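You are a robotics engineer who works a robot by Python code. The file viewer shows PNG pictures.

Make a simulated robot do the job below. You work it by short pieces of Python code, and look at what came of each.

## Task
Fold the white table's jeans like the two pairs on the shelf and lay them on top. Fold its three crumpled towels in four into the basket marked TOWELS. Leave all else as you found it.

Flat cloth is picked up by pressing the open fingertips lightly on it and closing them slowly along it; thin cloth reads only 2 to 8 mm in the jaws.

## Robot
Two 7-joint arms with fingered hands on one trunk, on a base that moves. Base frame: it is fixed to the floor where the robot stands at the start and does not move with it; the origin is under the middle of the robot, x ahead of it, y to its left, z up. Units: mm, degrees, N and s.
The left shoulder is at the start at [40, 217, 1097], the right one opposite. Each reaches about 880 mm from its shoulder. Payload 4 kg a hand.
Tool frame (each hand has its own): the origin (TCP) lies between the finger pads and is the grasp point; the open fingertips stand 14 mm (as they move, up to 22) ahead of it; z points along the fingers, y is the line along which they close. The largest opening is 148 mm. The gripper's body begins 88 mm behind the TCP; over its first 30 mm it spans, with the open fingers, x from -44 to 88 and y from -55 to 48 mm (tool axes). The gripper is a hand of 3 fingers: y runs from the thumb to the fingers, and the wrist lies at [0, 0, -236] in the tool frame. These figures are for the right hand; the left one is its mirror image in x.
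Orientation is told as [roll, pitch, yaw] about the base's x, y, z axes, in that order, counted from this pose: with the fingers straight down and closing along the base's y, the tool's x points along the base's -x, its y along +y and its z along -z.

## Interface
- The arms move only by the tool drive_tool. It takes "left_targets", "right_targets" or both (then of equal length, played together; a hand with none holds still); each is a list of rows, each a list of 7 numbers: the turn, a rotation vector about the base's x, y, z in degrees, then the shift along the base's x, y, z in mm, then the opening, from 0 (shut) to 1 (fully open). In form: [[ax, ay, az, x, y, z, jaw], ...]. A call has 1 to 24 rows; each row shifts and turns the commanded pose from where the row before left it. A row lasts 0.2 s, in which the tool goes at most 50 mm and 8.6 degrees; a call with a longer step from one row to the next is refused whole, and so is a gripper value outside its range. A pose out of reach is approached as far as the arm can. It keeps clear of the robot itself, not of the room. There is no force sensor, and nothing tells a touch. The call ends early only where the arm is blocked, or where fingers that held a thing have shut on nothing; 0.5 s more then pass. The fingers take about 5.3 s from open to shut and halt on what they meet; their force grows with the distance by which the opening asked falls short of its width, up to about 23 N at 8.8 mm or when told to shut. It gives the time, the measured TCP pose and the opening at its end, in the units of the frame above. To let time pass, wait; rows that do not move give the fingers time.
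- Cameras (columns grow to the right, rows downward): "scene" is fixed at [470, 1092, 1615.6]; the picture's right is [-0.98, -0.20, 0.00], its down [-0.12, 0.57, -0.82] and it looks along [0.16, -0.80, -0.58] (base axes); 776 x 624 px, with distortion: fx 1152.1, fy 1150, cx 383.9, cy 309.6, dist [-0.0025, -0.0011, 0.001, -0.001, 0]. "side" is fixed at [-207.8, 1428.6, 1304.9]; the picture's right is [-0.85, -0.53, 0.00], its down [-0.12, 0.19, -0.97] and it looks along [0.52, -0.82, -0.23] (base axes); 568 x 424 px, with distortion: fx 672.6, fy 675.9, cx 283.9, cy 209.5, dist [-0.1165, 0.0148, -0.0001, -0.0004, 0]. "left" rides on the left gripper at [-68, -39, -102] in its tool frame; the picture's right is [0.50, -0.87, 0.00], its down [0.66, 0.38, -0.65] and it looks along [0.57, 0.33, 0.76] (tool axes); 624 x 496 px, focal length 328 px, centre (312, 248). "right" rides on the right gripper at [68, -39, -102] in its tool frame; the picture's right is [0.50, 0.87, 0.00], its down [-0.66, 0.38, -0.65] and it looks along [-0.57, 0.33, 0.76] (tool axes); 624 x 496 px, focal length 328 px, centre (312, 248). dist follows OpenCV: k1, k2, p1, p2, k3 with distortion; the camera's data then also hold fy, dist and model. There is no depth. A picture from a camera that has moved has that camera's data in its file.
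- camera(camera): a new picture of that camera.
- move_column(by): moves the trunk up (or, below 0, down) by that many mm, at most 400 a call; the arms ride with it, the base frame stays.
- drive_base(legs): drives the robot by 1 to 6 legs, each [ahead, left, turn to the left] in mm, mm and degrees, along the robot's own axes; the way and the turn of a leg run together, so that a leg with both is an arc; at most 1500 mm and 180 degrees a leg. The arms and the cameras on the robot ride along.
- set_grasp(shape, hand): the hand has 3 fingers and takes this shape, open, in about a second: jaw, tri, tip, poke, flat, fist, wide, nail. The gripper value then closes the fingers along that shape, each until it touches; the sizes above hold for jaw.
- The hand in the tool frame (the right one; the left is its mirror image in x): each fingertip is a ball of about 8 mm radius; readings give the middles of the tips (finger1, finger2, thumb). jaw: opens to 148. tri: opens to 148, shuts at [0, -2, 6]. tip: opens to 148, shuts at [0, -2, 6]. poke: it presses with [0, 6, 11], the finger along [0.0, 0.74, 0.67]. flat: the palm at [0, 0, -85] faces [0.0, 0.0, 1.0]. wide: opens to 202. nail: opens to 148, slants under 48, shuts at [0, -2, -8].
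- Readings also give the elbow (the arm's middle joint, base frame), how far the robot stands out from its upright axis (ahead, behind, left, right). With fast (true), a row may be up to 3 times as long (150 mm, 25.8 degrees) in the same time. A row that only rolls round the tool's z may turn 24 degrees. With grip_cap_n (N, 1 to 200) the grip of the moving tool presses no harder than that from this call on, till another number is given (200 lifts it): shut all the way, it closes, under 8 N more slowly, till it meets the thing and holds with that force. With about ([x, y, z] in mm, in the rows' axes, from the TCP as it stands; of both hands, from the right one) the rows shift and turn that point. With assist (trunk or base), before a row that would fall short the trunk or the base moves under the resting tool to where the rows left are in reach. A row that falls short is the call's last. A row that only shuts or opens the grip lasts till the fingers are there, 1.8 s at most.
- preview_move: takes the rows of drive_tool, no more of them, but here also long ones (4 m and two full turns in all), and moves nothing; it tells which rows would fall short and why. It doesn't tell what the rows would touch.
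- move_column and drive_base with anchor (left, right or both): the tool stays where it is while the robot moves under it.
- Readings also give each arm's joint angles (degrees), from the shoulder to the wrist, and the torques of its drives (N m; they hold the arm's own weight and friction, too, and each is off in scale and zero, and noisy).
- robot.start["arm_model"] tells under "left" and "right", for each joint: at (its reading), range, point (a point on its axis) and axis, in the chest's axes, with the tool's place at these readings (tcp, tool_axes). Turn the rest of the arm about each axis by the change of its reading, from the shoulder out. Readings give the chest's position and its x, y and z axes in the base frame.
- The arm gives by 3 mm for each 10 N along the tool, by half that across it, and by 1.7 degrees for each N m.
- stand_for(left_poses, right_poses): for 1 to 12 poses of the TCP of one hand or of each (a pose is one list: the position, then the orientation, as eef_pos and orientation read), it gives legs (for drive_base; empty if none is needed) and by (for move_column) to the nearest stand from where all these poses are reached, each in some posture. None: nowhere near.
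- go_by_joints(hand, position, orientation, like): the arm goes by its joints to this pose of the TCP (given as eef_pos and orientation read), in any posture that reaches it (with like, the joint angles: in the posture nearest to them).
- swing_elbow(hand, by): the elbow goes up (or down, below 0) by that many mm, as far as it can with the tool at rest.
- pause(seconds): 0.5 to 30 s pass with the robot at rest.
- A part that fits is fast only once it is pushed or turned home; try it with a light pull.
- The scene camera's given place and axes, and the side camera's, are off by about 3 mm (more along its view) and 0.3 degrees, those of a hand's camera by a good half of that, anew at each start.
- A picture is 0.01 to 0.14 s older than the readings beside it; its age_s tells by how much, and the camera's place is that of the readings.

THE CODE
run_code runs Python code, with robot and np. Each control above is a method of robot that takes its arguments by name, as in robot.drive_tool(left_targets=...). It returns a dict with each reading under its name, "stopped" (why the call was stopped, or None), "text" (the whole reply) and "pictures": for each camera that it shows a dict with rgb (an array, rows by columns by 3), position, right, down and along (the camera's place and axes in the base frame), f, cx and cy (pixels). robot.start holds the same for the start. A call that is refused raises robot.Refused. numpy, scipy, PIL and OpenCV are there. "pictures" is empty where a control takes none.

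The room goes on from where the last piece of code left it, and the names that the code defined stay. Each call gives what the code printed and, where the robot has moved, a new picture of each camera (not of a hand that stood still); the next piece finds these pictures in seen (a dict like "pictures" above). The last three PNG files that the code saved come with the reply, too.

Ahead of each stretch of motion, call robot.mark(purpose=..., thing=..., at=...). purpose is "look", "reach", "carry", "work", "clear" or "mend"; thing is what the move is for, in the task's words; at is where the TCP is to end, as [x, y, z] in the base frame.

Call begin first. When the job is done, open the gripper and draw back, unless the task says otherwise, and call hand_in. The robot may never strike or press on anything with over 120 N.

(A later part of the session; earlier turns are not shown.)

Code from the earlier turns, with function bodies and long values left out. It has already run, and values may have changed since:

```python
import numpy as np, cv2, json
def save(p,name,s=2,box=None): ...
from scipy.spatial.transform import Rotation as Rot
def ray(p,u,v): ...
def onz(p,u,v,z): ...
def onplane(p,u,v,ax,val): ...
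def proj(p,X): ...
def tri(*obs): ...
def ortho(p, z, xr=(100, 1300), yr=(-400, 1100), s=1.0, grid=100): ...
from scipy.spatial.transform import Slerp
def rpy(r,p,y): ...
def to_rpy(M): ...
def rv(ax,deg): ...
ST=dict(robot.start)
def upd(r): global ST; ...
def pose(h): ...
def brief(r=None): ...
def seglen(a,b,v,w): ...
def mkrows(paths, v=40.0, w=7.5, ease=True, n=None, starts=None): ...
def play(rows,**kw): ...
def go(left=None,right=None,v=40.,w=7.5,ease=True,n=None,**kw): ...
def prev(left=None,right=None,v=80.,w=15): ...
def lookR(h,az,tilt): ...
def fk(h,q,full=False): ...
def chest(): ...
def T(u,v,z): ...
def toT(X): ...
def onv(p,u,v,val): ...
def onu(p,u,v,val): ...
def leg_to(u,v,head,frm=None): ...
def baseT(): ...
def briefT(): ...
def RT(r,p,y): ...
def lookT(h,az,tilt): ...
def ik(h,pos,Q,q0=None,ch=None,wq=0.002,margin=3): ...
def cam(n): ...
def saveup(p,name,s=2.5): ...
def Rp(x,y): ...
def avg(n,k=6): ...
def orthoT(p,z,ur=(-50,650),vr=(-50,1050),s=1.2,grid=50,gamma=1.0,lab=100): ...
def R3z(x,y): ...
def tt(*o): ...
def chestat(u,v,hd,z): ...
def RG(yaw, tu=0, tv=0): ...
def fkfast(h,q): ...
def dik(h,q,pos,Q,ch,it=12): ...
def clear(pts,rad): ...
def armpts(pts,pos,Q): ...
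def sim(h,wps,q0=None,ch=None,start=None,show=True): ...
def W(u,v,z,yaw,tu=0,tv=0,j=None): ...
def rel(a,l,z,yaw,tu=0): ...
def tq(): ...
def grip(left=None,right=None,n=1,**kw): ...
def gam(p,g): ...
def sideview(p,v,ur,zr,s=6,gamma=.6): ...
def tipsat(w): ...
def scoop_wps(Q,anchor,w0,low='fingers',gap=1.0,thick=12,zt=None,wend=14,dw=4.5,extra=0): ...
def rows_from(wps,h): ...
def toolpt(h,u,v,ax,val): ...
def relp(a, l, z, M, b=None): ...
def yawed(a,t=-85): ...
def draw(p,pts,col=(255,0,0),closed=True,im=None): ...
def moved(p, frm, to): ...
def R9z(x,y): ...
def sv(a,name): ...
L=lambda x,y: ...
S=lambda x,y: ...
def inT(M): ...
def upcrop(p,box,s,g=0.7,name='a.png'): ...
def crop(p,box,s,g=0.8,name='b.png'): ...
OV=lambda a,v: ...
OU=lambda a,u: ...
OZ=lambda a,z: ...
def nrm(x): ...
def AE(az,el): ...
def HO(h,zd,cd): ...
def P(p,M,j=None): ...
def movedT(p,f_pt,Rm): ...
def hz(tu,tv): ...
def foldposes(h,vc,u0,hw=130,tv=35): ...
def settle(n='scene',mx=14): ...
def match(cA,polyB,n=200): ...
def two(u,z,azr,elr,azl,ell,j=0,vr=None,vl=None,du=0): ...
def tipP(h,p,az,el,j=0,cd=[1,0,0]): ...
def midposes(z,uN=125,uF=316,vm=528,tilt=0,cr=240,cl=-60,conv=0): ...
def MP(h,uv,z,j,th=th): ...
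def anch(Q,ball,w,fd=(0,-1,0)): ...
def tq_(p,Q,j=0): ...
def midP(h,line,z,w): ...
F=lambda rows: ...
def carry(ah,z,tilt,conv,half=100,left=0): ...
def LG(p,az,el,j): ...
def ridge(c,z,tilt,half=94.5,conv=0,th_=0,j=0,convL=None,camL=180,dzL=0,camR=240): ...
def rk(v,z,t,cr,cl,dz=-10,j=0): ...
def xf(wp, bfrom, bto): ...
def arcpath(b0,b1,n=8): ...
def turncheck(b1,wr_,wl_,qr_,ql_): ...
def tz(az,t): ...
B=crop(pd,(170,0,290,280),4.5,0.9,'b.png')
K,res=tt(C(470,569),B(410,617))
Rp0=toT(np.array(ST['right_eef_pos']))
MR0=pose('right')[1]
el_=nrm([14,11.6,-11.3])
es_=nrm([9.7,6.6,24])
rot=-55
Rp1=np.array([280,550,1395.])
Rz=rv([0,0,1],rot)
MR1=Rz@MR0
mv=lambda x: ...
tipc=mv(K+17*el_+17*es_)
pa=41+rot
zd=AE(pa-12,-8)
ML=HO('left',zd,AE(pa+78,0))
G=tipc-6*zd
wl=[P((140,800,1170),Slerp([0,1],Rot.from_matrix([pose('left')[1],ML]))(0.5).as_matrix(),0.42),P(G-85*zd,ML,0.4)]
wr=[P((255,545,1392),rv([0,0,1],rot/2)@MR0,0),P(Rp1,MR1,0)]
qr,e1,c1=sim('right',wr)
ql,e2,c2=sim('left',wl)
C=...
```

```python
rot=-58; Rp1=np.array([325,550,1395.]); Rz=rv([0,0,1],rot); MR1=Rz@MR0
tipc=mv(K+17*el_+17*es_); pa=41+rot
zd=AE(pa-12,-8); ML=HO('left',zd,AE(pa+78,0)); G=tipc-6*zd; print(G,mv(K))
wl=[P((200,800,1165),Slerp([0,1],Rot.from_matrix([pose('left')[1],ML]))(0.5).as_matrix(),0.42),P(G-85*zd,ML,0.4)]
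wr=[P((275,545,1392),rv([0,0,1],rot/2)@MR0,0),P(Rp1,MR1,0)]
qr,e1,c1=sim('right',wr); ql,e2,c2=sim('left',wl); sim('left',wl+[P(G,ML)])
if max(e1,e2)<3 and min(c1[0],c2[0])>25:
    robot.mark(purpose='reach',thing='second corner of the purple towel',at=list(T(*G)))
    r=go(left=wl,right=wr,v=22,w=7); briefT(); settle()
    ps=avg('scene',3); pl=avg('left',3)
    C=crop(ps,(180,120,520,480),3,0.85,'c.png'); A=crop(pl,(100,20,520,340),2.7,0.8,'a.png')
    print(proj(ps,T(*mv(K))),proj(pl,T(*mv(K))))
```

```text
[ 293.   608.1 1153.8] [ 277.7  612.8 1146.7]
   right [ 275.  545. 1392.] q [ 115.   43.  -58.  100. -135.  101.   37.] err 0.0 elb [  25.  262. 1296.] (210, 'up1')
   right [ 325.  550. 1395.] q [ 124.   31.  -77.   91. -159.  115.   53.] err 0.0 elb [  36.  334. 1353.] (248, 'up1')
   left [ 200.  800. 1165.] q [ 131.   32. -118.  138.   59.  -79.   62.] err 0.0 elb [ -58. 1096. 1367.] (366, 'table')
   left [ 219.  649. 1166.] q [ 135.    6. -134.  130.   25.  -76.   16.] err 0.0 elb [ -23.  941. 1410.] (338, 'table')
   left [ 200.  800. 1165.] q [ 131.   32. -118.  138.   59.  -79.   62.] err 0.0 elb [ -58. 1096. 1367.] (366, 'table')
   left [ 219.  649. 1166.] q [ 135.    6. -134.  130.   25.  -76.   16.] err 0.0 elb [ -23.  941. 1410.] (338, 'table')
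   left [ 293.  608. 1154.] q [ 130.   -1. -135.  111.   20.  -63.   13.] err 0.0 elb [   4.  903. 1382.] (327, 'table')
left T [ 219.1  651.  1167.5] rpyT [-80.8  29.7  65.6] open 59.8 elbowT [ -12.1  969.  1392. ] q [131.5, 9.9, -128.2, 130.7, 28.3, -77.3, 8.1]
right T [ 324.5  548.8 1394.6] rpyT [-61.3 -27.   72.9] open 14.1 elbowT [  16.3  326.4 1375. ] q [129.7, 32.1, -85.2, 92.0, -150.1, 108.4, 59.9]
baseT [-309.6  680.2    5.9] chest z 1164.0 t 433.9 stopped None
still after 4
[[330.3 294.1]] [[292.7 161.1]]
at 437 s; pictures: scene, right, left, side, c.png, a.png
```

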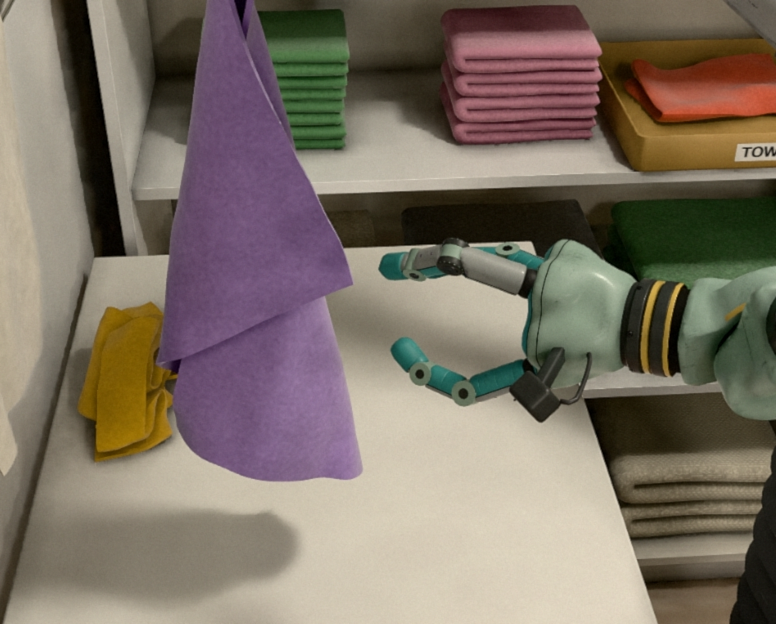

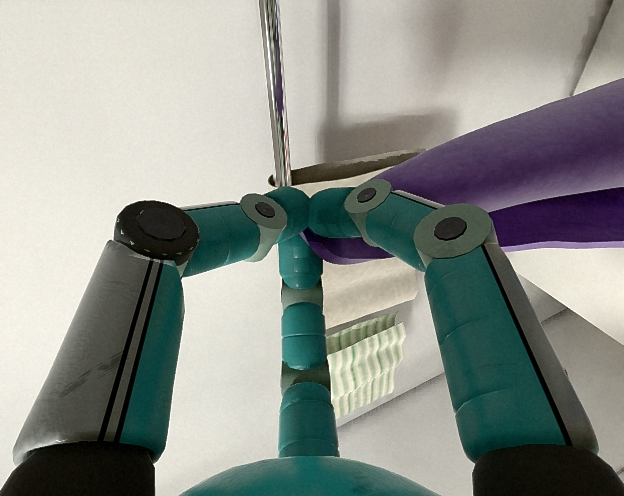

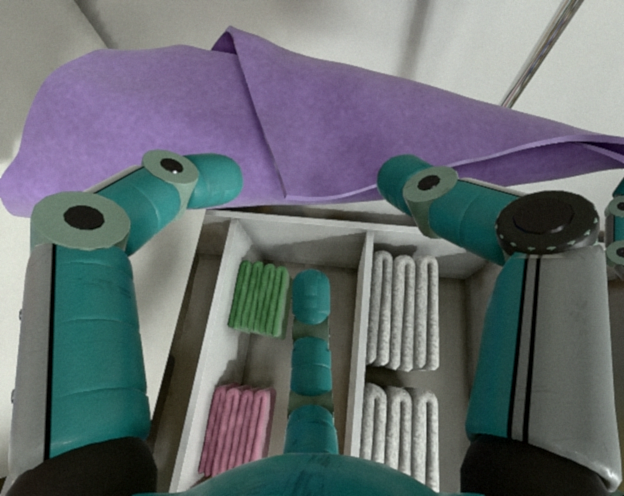

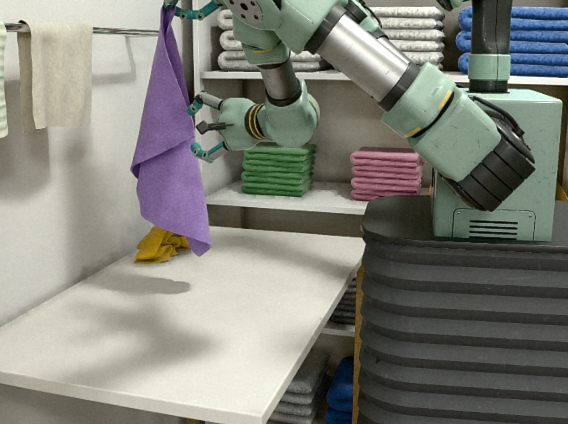

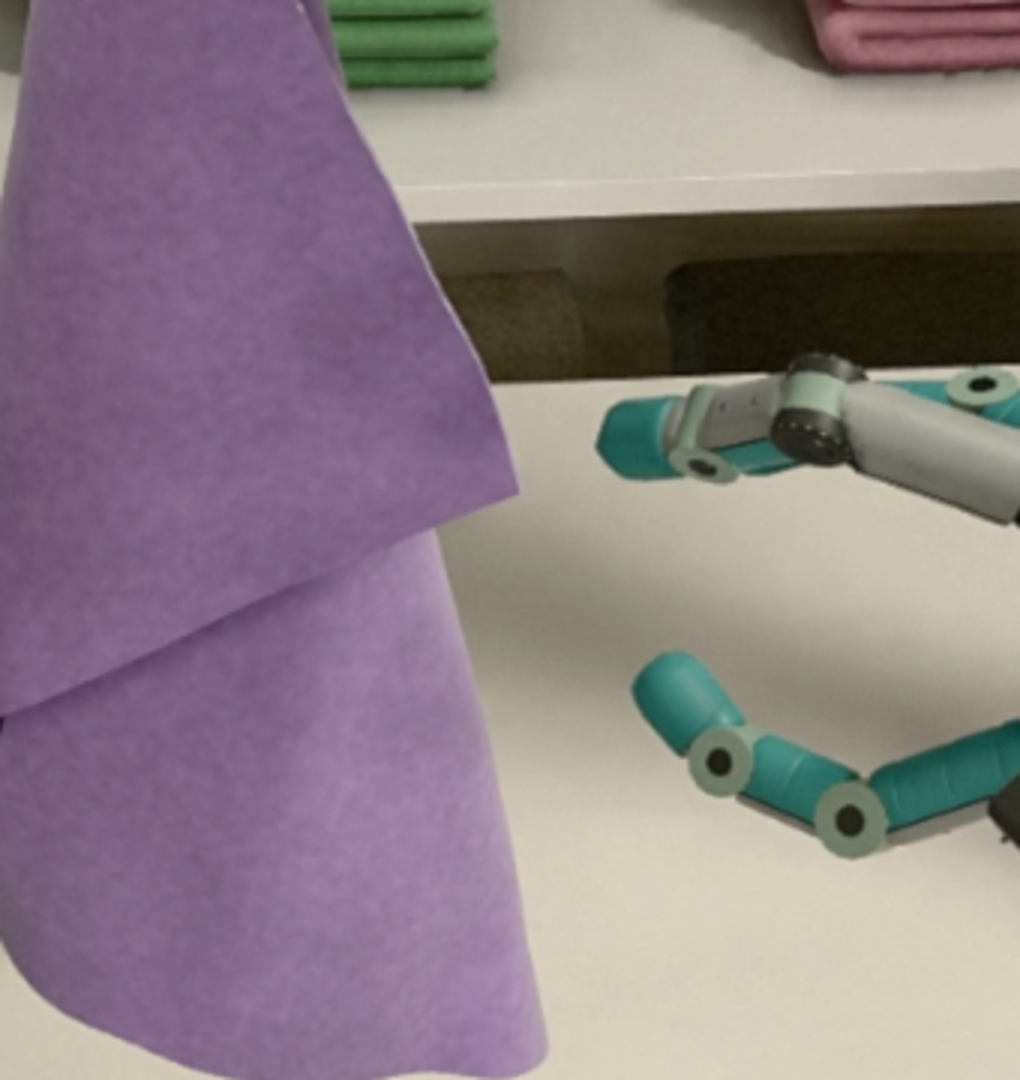

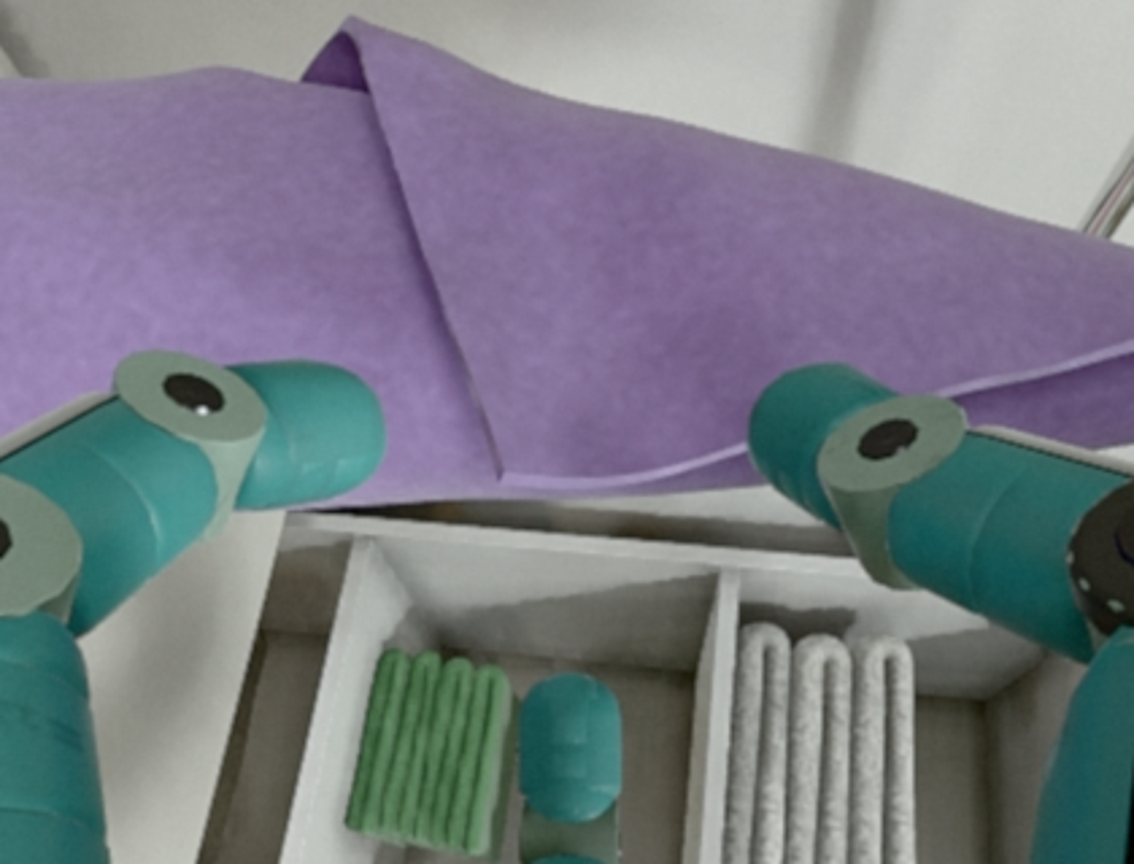

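```python
K2,res=tt(C(518,492),A(502,478)); print(K2,res)
Bf=A
Lg=[match(C(*c),[(502,478),(470,385),(420,240),(372,92)])[0] for c in [(470,513),(380,548),(250,607)]]
Sh=[match(C(*c),[(502,480),(600,485),(680,468),(745,447),(940,393),(1130,345)])[0] for c in [(505,435),(485,375),(440,280)]]
print(np.round(Lg),np.round(Sh))
print('inner roll edge',match(C(440,535),[(300,512),(400,500),(500,498),(700,490),(745,487)]))
```

```text
[ 261.9  597.6 1143.6] [1.2, 1.2]
[[ 273.  595. 1138.]
 [ 295.  594. 1127.]
 [ 328.  595. 1112.]] [[ 264.  595. 1160.]
 [ 269.  595. 1177.]
 [ 279.  600. 1206.]]
inner roll edge (array([ 280.2,  545.9, 1097.3]), [0.1, 0.1])
at 437 s; pictures: none, as the robot has not moved
```

```python
tipc=K2+17*nrm([0.9,-0.1,-0.43])+17*nrm([0.2,-0.1,0.97])
zd=AE(-20,-8); ML=HO('left',zd,AE(70,0)); G=tipc-6*zd+3*AE(80,0)
wl=[P(G-38*AE(-10,-5),ML,0.33),P(G,ML,0.3)]
ql,e2,c2=sim('left',wl)
if e2<3:
    r=go(left=wl,v=14,w=5)
    pl2=cam('left'); A2=crop(pl2,(140,60,500,340),3,0.8,'a.png')
    grip(left=0.0,n=2); briefT(); print(ST['left_fingertips'],ST['right_fingertips'])
    print(np.linalg.norm(np.array(ST['left_eef_pos'])+6*pose('left')[1][:,2]-np.array(ST['right_eef_pos'])-6*pose('right')[1][:,2]))
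```

```text
left [ 238.  606. 1157.] q [ 129.   -3. -125.  121.   45.  -86.   12.] err 0.0 elb [   4.  887. 1383.] (330, 'table')
   left [ 276.  599. 1154.] q [ 127.   -3. -127.  113.   40.  -79.    7.] err 0.0 elb [  13.  885. 1370.] (326, 'table')
left T [ 275.9  598.7 1153.6] rpyT [-80.5  29.5  74.5] open 0.0 elbowT [   9.7  886.2 1373. ] q [127.8, -3.1, -126.3, 113.7, 40.9, -79.1, 7.4]
right T [ 324.6  548.6 1394.3] rpyT [-61.3 -27.   73. ] open 14.1 elbowT [  16.3  326.4 1374. ] q [129.7, 32.1, -85.2, 91.9, -150.1, 108.5, 59.8]
baseT [-309.6  680.2    5.9] chest z 1163.6 t 443.1 stopped None
[[-4.8, 1.9, 5.4], [8.5, 4.7, 7.0], [0.3, -7.9, 6.1]] [[6.1, 1.8, 2.1], [-10.9, 0.0, 2.7], [0.2, -9.3, 2.7]]
248.63359621617985
at 443 s; pictures: scene, left, side, a.png
```

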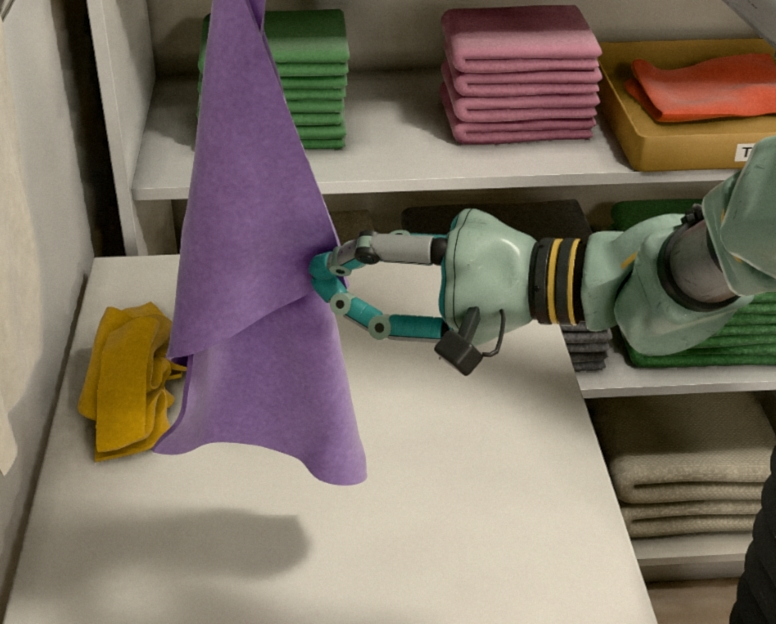

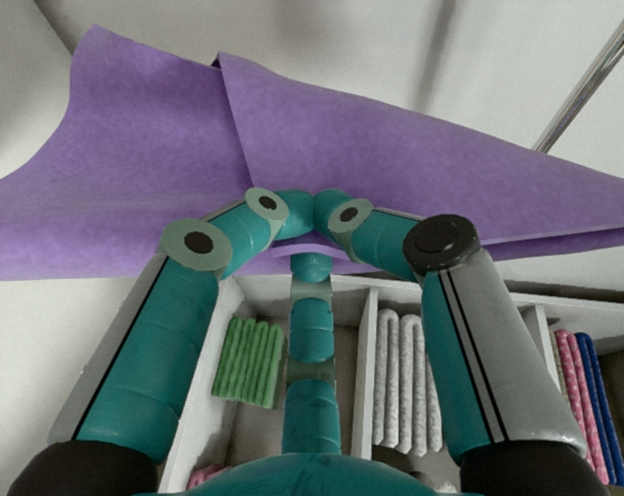

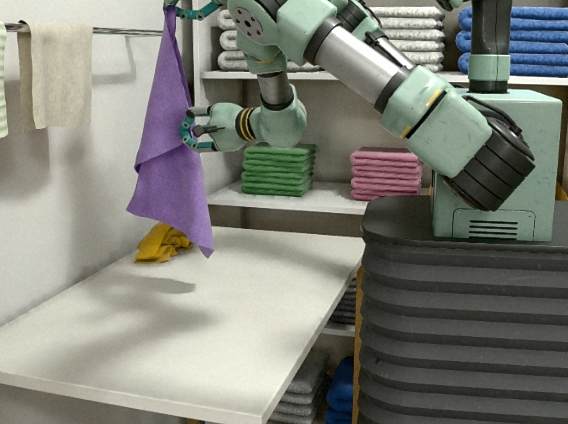

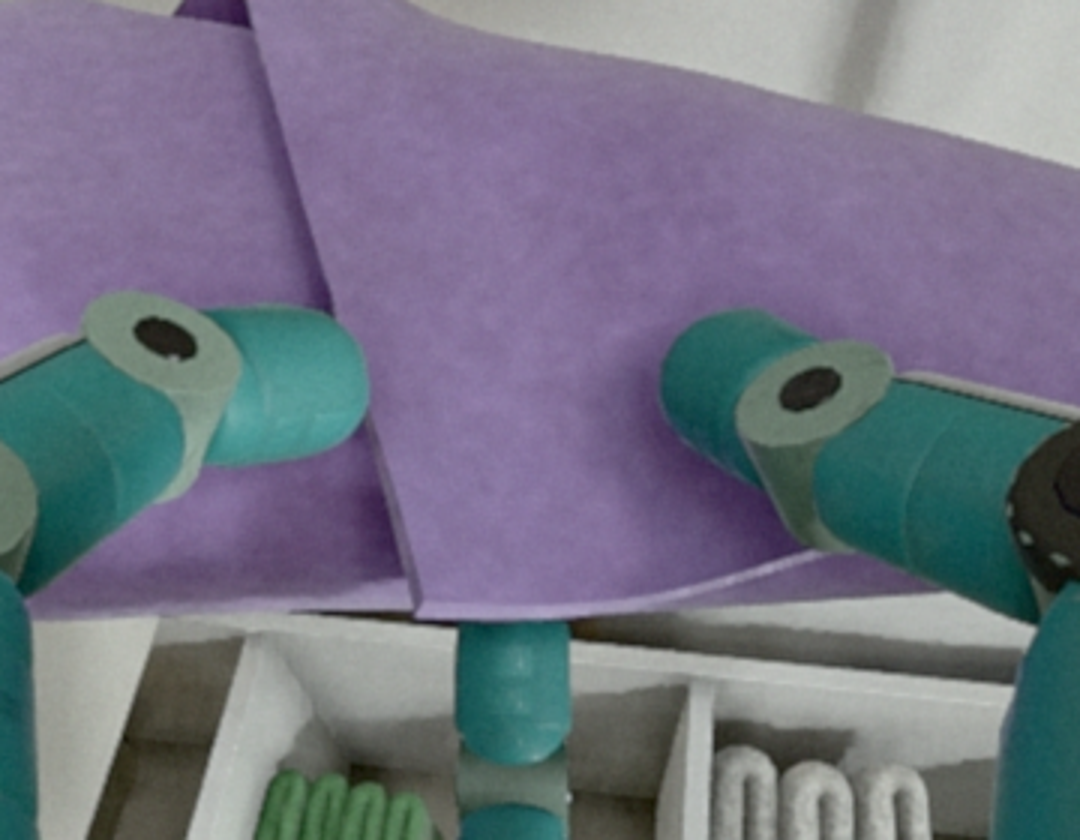

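```python
wr=[tipP('right',(285,515,1390),20,-25,0,AE(-65,0)),tipP('right',(215,460,1380),42,-28,0,AE(-35,0)),tipP('right',(150,425,1370),60,-30)]
wl=[tipP('left',(245,640,1205),-27,-22,0,AE(52,0)),tipP('left',(200,675,1290),-33,-36,0,AE(25,0)),tipP('left',(150,668,1370),-35,-46)]
print([round(np.linalg.norm(a[0]+6*a[1][:,2]-b[0]-6*b[1][:,2])) for a,b in zip(wr,wl)])
qr,e1,c1=sim('right',wr); ql,e2,c2=sim('left',wl)
if max(e1,e2)<3 and min(c1[0],c2[0])>25:
    robot.mark(purpose='work',thing='purple towel',at=list(T(150,668,1370)))
    r=go(left=wl,right=wr,v=22,w=6); briefT(); settle()
    ps=avg('scene',3); pl=avg('left',3); pr=avg('right',3); pd=avg('side',4)
    B=crop(pd,(190,0,340,280),4.5,0.9,'b.png'); A=crop(pr,(100,100,620,300),2.4,0.6,'a.png')
```

```text
[227, 234, 243]
   right [ 280.  513. 1393.] q [ 123.   48.  -72.  100. -131.   94.   42.] err 0.0 elb [  -5.  239. 1318.] (214, 'up1')
   right [ 211.  456. 1383.] q [ 121.   61.  -63.   98. -103.   93.    9.] err 0.0 elb [ -52.  178. 1276.] (153, 'up1')
   right [ 147.  420. 1373.] q [120.  68. -61.  92. -87. 103. -27.] err 0.0 elb [ -80.  155. 1258.] (130, 'up1')
   left [ 240.  643. 1207.] q [ 145.    7. -130.  117.   44.  -43.  -17.] err 0.1 elb [ -68.  943. 1453.] (356, 'table')
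   left [ 196.  678. 1294.] q [ 157.   16. -127.  107.  121.  -30. -116.] err 6.3 elb [-143.  989. 1487.] (402, 'table')
   left [ 147.  670. 1374.] q [ 154.   17. -108.   89.  148.  -68. -147.] err 0.1 elb [-136.  993. 1483.] (402, 'table')
at 443 s; pictures: none, as the robot has not moved
```

```python
wl=[tipP('left',(245,640,1205),-16,-28,0,AE(58,0)),tipP('left',(200,675,1290),-20,-45,0,AE(30,0)),tipP('left',(150,668,1370),-30,-50)]
qr,e1,c1=sim('right',wr,show=False); ql,e2,c2=sim('left',wl)
if max(e1,e2)<3 and min(c1[0],c2[0])>25:
    robot.mark(purpose='work',thing='purple towel',at=list(T(150,668,1370)))
    r=go(left=wl,right=wr,v=22,w=5); briefT(); settle()
    ps=avg('scene',3); pl=avg('left',3); pr=avg('right',3); pd=avg('side',4)
    B=crop(pd,(190,0,340,280),4.5,0.9,'b.png'); A=crop(pr,(100,100,620,300),2.4,0.6,'a.png')
```

```text
left [ 240.  641. 1208.] q [ 151.   -1. -130.  112.   69.  -43.  -28.] err 0.1 elb [ -93.  890. 1473.] (353, 'table')
   left [ 196.  676. 1294.] q [ 156.   10. -121.   98.  132.  -52. -114.] err 0.1 elb [-131.  953. 1490.] (402, 'table')
   left [ 147.  670. 1375.] q [ 153.   14. -105.   85.  150.  -77. -147.] err 0.0 elb [-127.  975. 1483.] (402, 'table')
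left T [ 146.8  669.6 1375. ] rpyT [-38.  -14.3  42. ] open 0.0 elbowT [-104.6  987.2 1468. ] q [147.8, 15.3, -96.1, 85.2, 145.0, -84.5, -139.3]
right T [ 146.9  420.5 1373.2] rpyT [-59.3 -12.1 142.7] open 13.8 elbowT [ -82.4  156.5 1258. ] q [119.7, 67.8, -59.8, 93.0, -87.6, 103.8, -26.0]
baseT [-309.6  680.2    5.9] chest z 1163.9 t 448.3 stopped None
still after 4
at 451 s; pictures: scene, right, left, side, b.png, a.png
```

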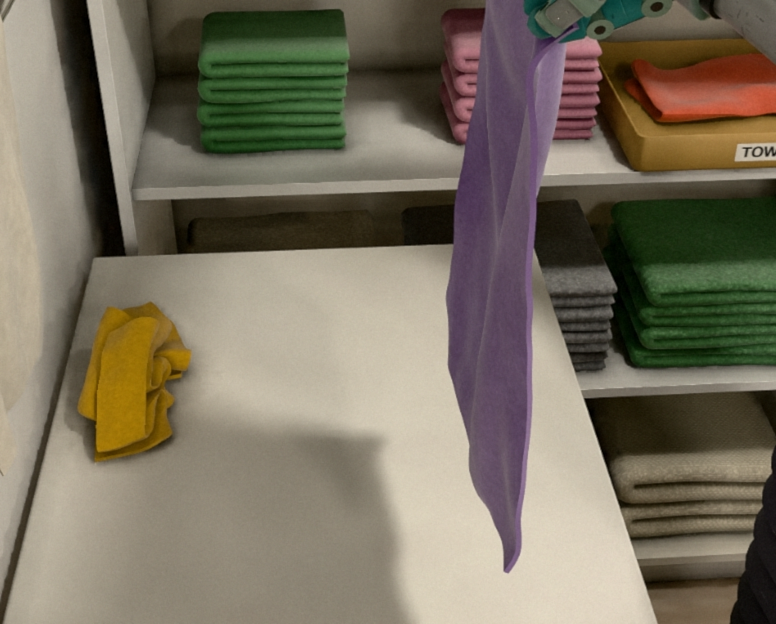

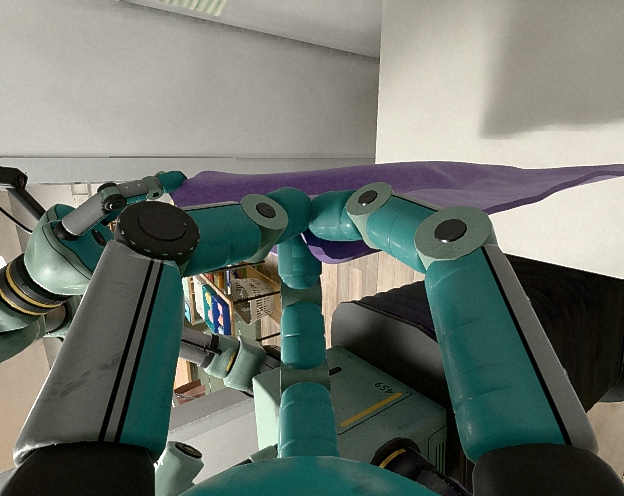

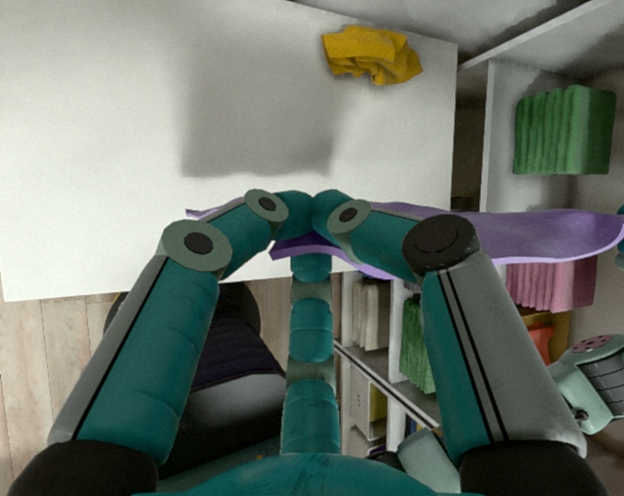

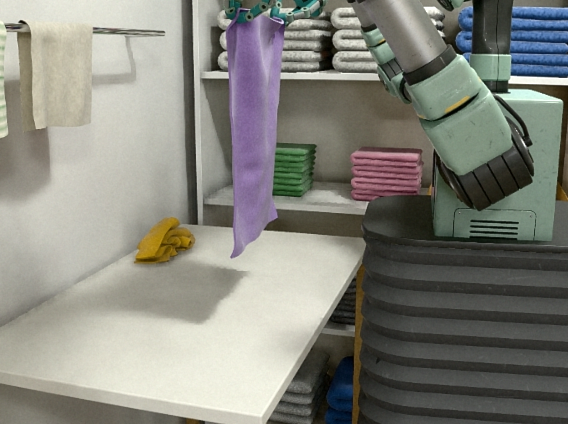

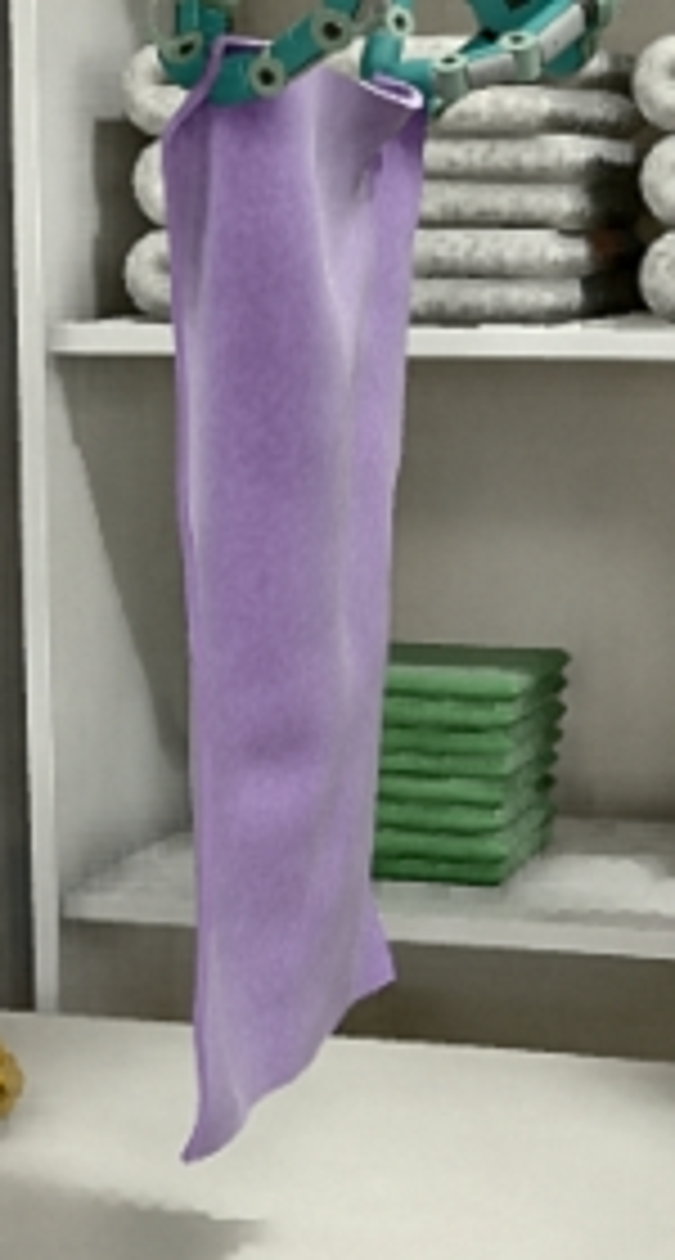

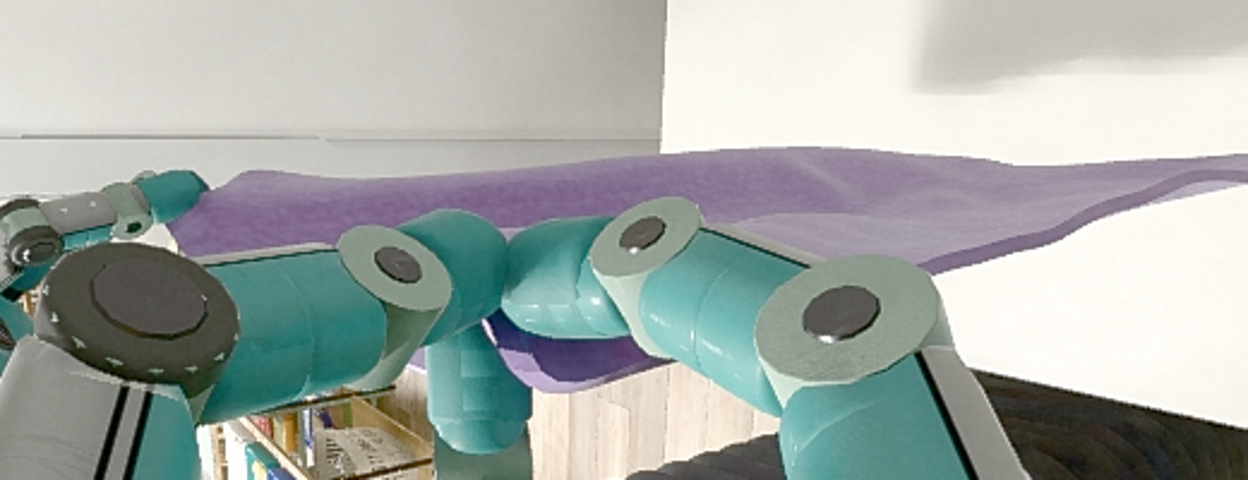

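```python
XL,r1=tt((ps,508,572),B(185,1160),(pl,186,211)); print(XL,r1)
print([OV(B(395,975),v).tolist() for v in (390,410,430)])
print('bulge',[OU(B(420,95),u).tolist() for u in (90,110,130)], tt(B(418,97),(pl,385,277)))
```

```text
[150.4 698.5 939.2] [1.7, 1.7, 0.0]
[[158.0, 390.0, 942.0], [152.0, 410.0, 947.0], [146.0, 430.0, 952.0]]
bulge [[90.0, 572.0, 1361.0], [110.0, 505.0, 1364.0], [130.0, 439.0, 1367.0]] (array([  99.2,  606.8, 1350.8]), [19.9, 19.9])
at 451 s; pictures: none, as the robot has not moved
```

```python
path=[(115,1252),(125,1231),(203,1205),(278,1152),(368,1053),(383,1010)]
wr=[tipP('right',(u,414,z),a,e) for (u,z),a,e in zip(path,[60,60,60,60,58,58],[-32,-33,-34,-35,-36,-36])]
wl=[tipP('left',(u,668,z),a,e) for (u,z),a,e in zip(path,[-32,-33,-34,-35,-38,-38],[-52,-53,-55,-57,-58,-58])]
robot.mark(purpose='work',thing='purple towel',at=list(T(383,668,1010)))
upd(robot.move_column(by=-95))
qr,e1,c1=sim('right',wr); ql,e2,c2=sim('left',wl)
if max(e1,e2)<3 and min(c1[0],c2[0])>30:
    r=go(left=wl,right=wr,v=20,w=6); briefT()
    ps=avg('scene',2); pl=avg('left',3); pr=avg('right',3); pd=avg('side',3)
    sv(orthoT(pl,803,(40,460),(340,760),2.2,50),'a.png'); sv(orthoT(pr,803,(40,460),(340,760),2.2,50),'b.png')
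```

```text
right [ 112.  410. 1255.] q [119.  73. -60.  99. -86. 104. -26.] err 0.0 elb [-106.  138. 1147.] (130, 'up1')
   right [ 122.  410. 1234.] q [117.  74. -61. 101. -85. 102. -27.] err 0.0 elb [-108.  135. 1139.] (131, 'up1')
   right [ 201.  410. 1208.] q [111.  68. -65.  91. -88.  98. -36.] err 0.0 elb [ -72.  153. 1140.] (136, 'up1')
   right [ 276.  410. 1155.] q [104.  63. -68.  81. -88.  93. -44.] err 0.0 elb [ -37.  173. 1128.] (152, 'up1')
   right [ 365.  410. 1057.] q [ 94.  56. -70.  67. -87.  83. -55.] err 0.0 elb [   7.  206. 1094.] (177, 'up1')
   right [ 380.  410. 1014.] q [ 89.  54. -69.  65. -85.  80. -58.] err 0.0 elb [  14.  211. 1074.] (205, 'table')
   left [ 112.  670. 1257.] q [ 148.   18.  -95.   93.  145.  -83. -135.] err 0.0 elb [-111.  999. 1373.] (335, 'table')
   left [ 122.  670. 1236.] q [ 146.   18.  -96.   95.  143.  -81. -136.] err 0.0 elb [ -98. 1001. 1364.] (335, 'table')
   left [ 200.  670. 1210.] q [ 137.   14.  -97.   82.  141.  -83. -145.] err 0.0 elb [ -49.  979. 1332.] (335, 'table')
   left [ 275.  670. 1157.] q [ 127.    9.  -98.   70.  137.  -83. -154.] err 0.0 elb [  -1.  953. 1287.] (327, 'table')
   left [ 365.  670. 1058.] q [ 112.    2.  -98.   50.  131.  -79. -170.] err 0.0 elb [  48.  913. 1205.] (240, 'wall')
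   left [ 380.  670. 1015.] q [ 107.    1.  -95.   49.  125.  -77. -171.] err 0.0 elb [  59.  910. 1173.] (225, 'wall')
left T [ 381.3  669.6 1014.2] rpyT [-30.8  -9.1  37.2] open 0.0 elbowT [  59.9  918.  1173. ] q [106.7, 2.0, -94.0, 51.5, 123.2, -77.5, -168.7]
right T [ 381.   409.7 1012.8] rpyT [-53.6  -7.9 142.2] open 13.8 elbowT [   9.6  207.9 1075. ] q [88.6, 55.6, -68.9, 66.7, -85.0, 79.3, -57.4]
baseT [-309.6  680.2    5.9] chest z 1069.2 t 458.5 stopped None
at 459 s; pictures: scene, right, left, side, a.png, b.png
```

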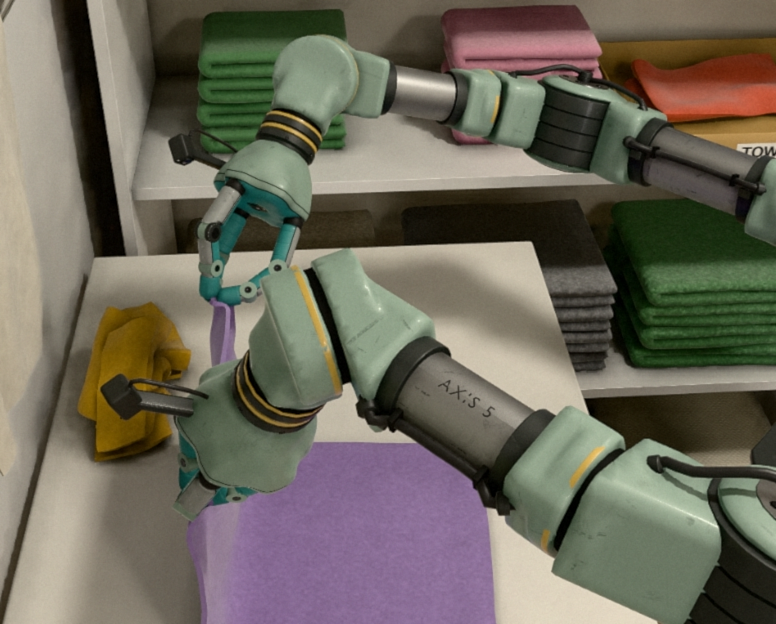

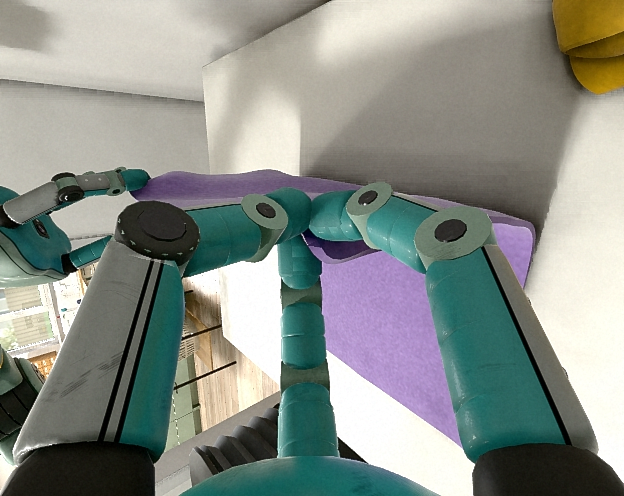

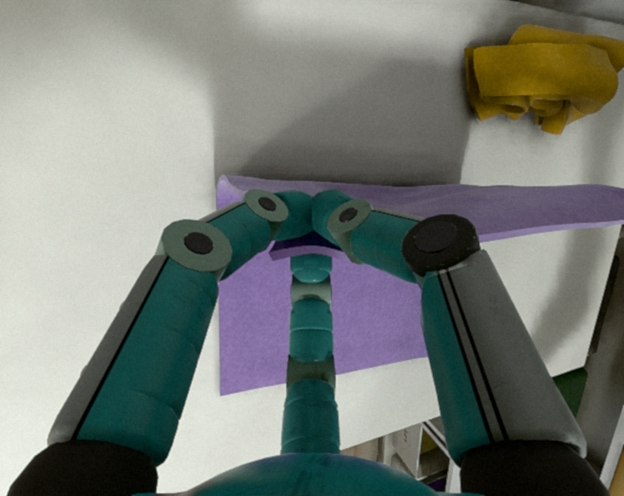

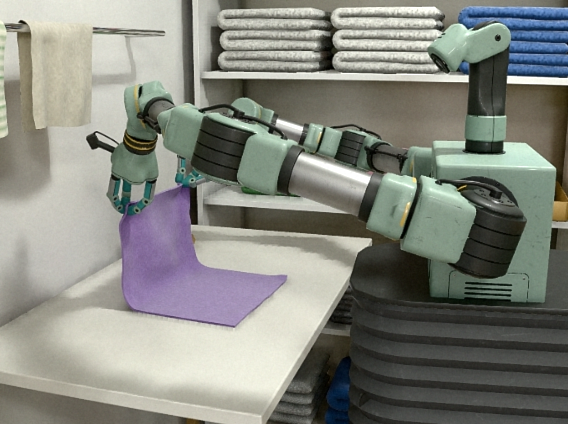

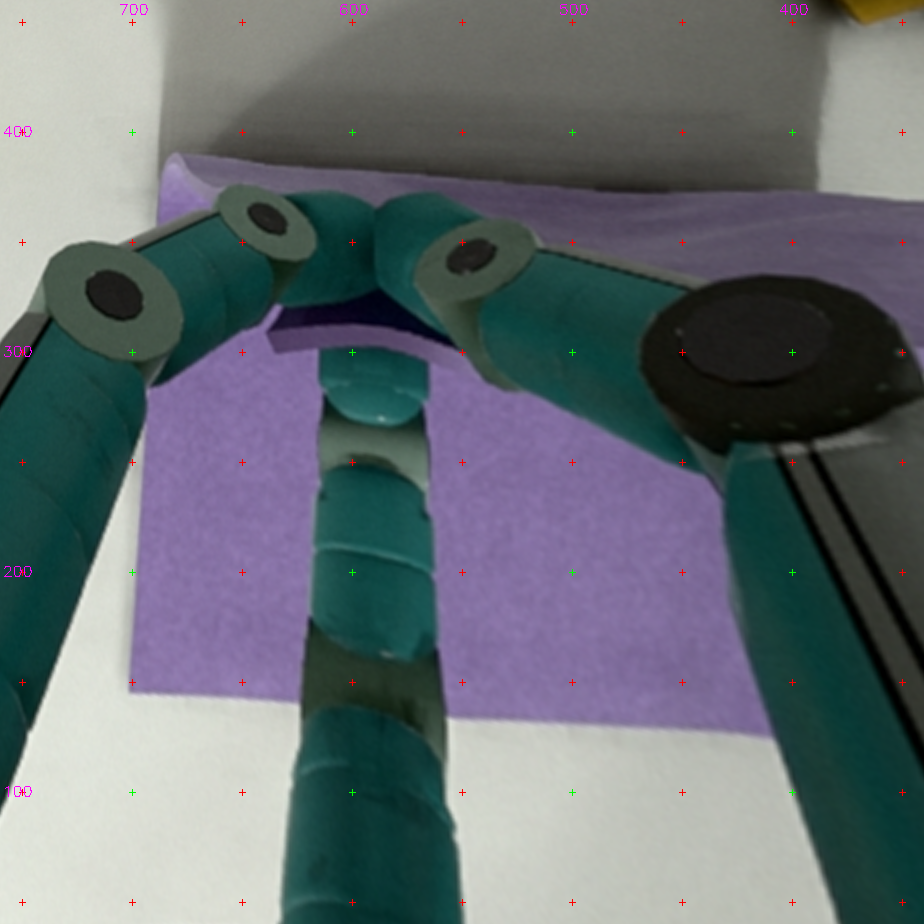

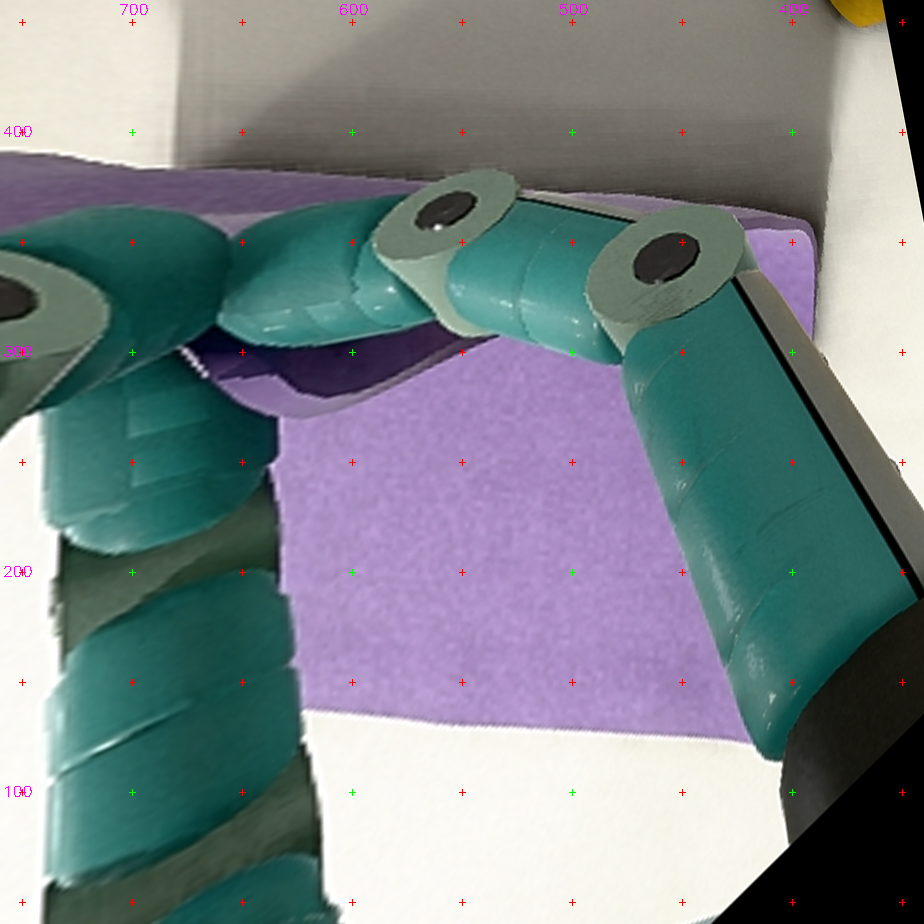

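```python
briefT()
```

```text
left T [ 381.3  669.6 1014.2] rpyT [-30.8  -9.1  37.2] open 0.0 elbowT [  59.9  918.  1173. ] q [106.7, 2.0, -94.0, 51.5, 123.2, -77.5, -168.7]
right T [ 381.   409.7 1012.8] rpyT [-53.6  -7.9 142.2] open 13.8 elbowT [   9.6  207.9 1075. ] q [88.6, 55.6, -68.9, 66.7, -85.0, 79.3, -57.4]
baseT [-309.6  680.2    5.9] chest z 1069.2 t 458.5 stopped None
at 459 s; pictures: none, as the robot has not moved
```

```python
ps=avg('scene'); pd=avg('side')
sv(orthoT(ps,800,ur=(-20,620),vr=(50,850),s=1.3),'a.png')
upcrop(ps,(0,0,776,624),1.4,name='b.png')
pl=cam('left'); pr=cam('right')
sv(np.hstack([pl['rgb'],pr['rgb']]),'c.png')
print({k:v for k,v in ST.items() if 'tip' in k or 'finger' in k})
```

```text
{'left_fingertips': [[-4.8, 1.9, 5.4], [8.5, 4.7, 7.0], [0.1, -7.2, 6.4]], 'right_fingertips': [[4.8, 2.4, 1.6], [-11.6, 0.6, 3.5], [0.2, -9.3, 2.7]]}
at 459 s; pictures: a.png, b.png, c.png
```

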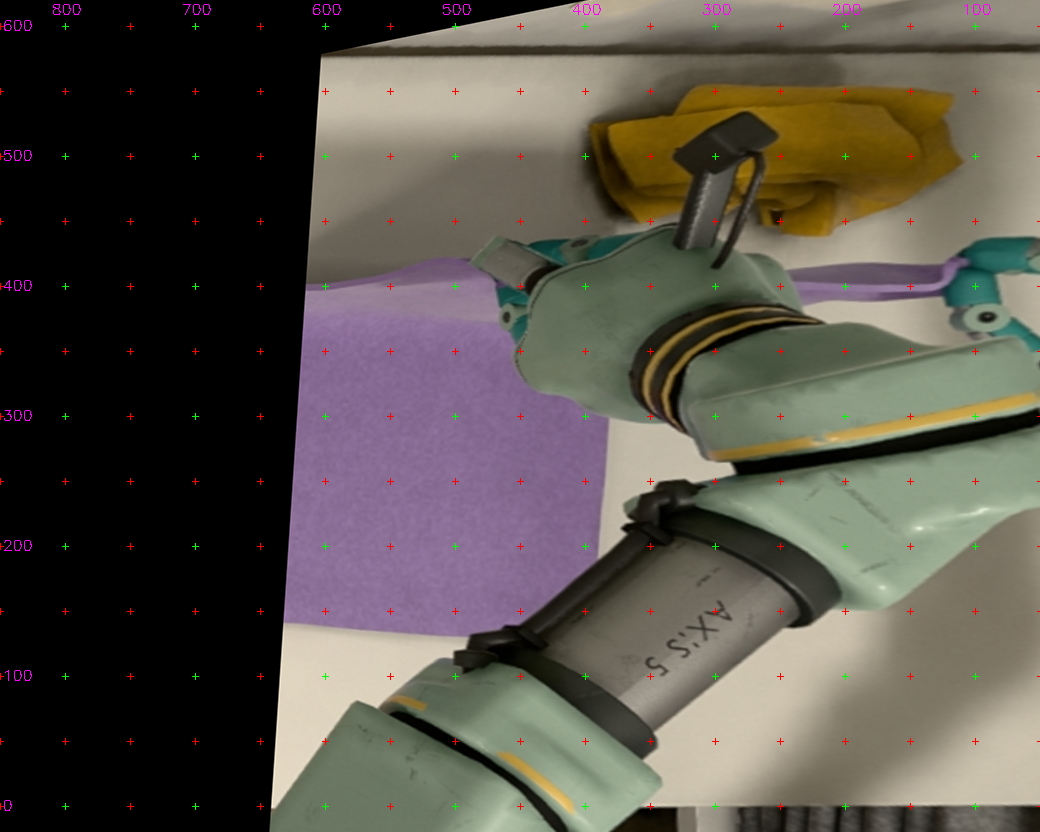

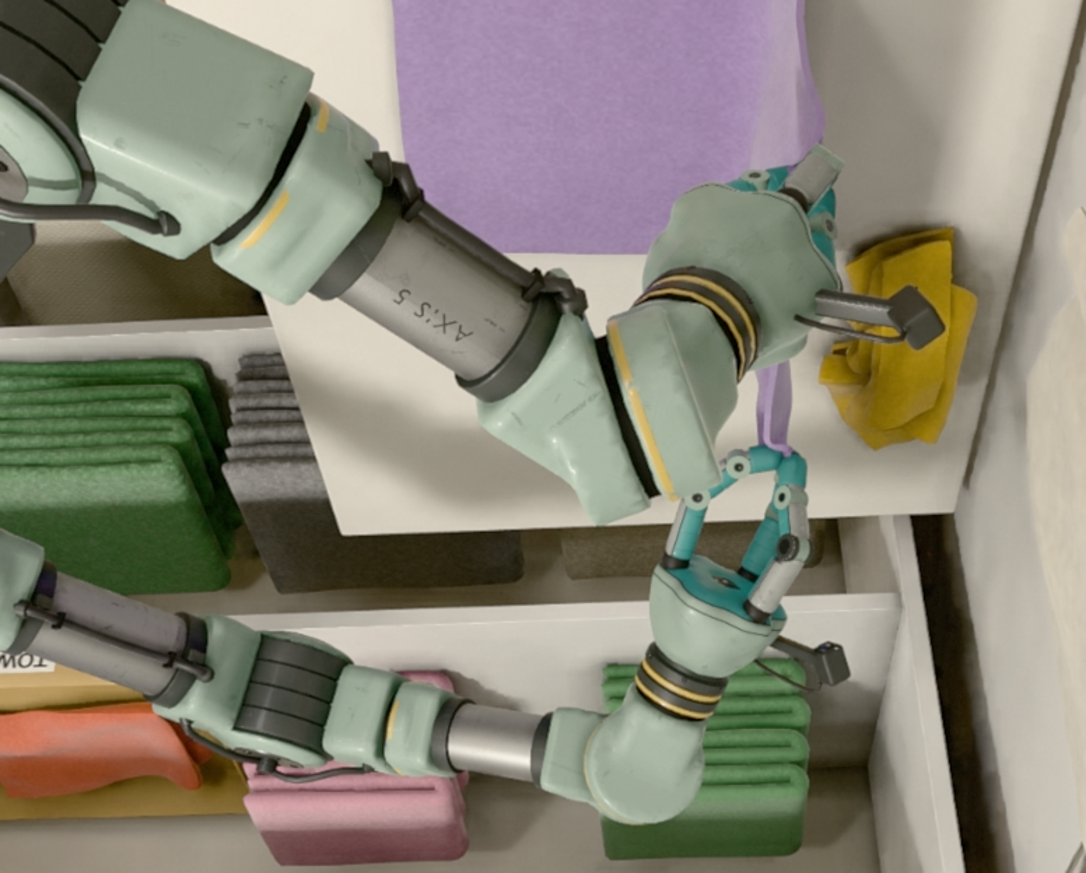

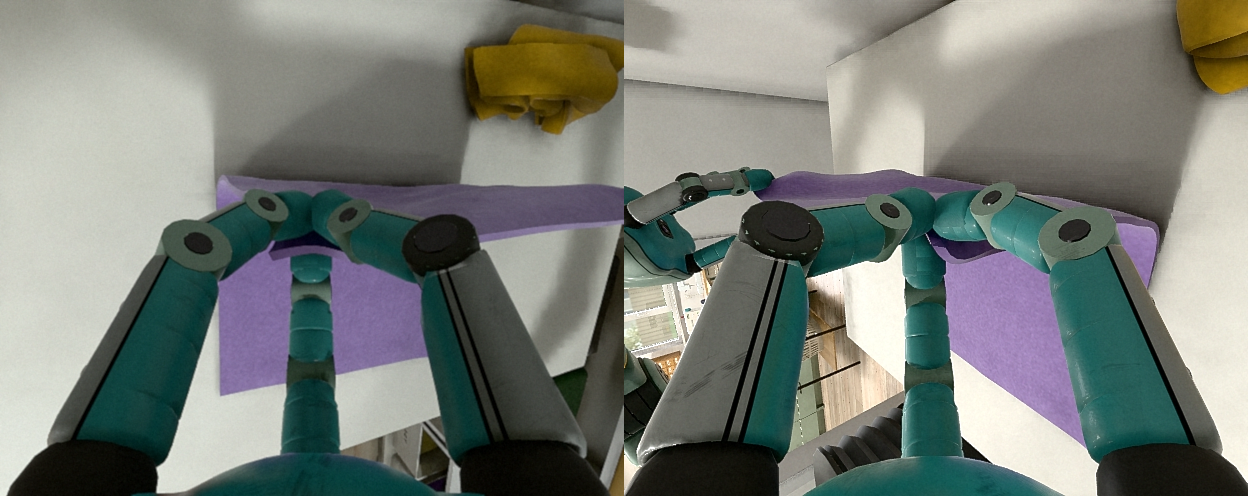

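```python
import linecache
rel=[(202,998),(118,950),(55,876),(32,840)]
wl=[tipP('left',(146+d,681-0.075*d,z),a,e,0,[1,0,c]) for (d,z),a,e,c in zip(rel,[-38,-36,-33,-30],[-56,-54,-52,-52],[0,0.05,0.1,0.15])]
wr=[tipP('right',(121+d,423-0.07*d,z),a,e,0,[1,0,c]) for (d,z),a,e,c in zip(rel,[57,55,54,54],[-37,-38,-40,-42],[0,0.05,0.1,0.15])]
qr,e1,c1=sim('right',wr); ql,e2,c2=sim('left',wl)
if max(e1,e2)<3 and min(c1[0],c2[0])>25:
    robot.mark(purpose='work',thing='purple towel',at=list(T(176,680,838)))
    r=go(left=wl,right=wr,v=20,w=6); briefT()
    ps=avg('scene',3); pl=avg('left',3); pr=avg('right',3)
    sv(orthoT(pl,804,(80,300),(480,740),4,25,lab=50),'a.png'); sv(orthoT(pr,804,(80,320),(360,720),3,25,lab=50),'b.png')
    sv(orthoT(ps,806,(80,420),(340,640),3,25,lab=50),'c.png')
```

```text
right [ 320.  405. 1002.] q [ 85.  65. -68.  85. -85.  74. -48.] err 0.0 elb [ -37.  166. 1063.] (197, 'table')
   right [236. 411. 954.] q [ 76.  79. -68. 108. -86.  59. -37.] err 0.0 elb [-112.  126. 1055.] (148, 'trayL')
   right [173. 415. 880.] q [ 67.  87. -73. 122. -89.  43. -32.] err 0.0 elb [-161.  110. 1056.] (113, 'table')
   right [150. 417. 844.] q [ 63.  88. -77. 125. -95.  38. -31.] err 0.0 elb [-170.  108. 1056.] (80, 'table')
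   left [ 345.  668. 1003.] q [ 108.    8.  -97.   69.  117.  -70. -159.] err 0.0 elb [  55.  956. 1178.] (245, 'wall')
   left [261. 674. 955.] q [ 110.   17. -104.   99.   98.  -61. -135.] err 0.0 elb [  39. 1009. 1186.] (208, 'table')
   left [198. 679. 881.] q [ 105.   19. -109.  117.   75.  -64. -111.] err 0.0 elb [  44. 1022. 1153.] (131, 'table')
   left [175. 680. 845.] q [ 102.   17. -112.  122.   68.  -70. -102.] err 0.0 elb [  52. 1014. 1131.] (95, 'table')
left T [174.6 680.7 845. ] rpyT [-34.8 -16.6  37.9] open 0.0 elbowT [  51.1 1013.8 1136. ] q [102.3, 16.7, -112.1, 122.9, 67.6, -70.1, -100.8]
right T [149.7 418.  844.2] rpyT [-47.8   1.2 145.7] open 13.8 elbowT [-172.8  110.9 1059. ] q [61.4, 88.4, -74.6, 125.5, -93.4, 38.6, -31.8]
baseT [-309.6  680.2    5.9] chest z 1070.0 t 462.9 stopped None
at 463 s; pictures: scene, right, left, side, a.png, b.png, c.png
```

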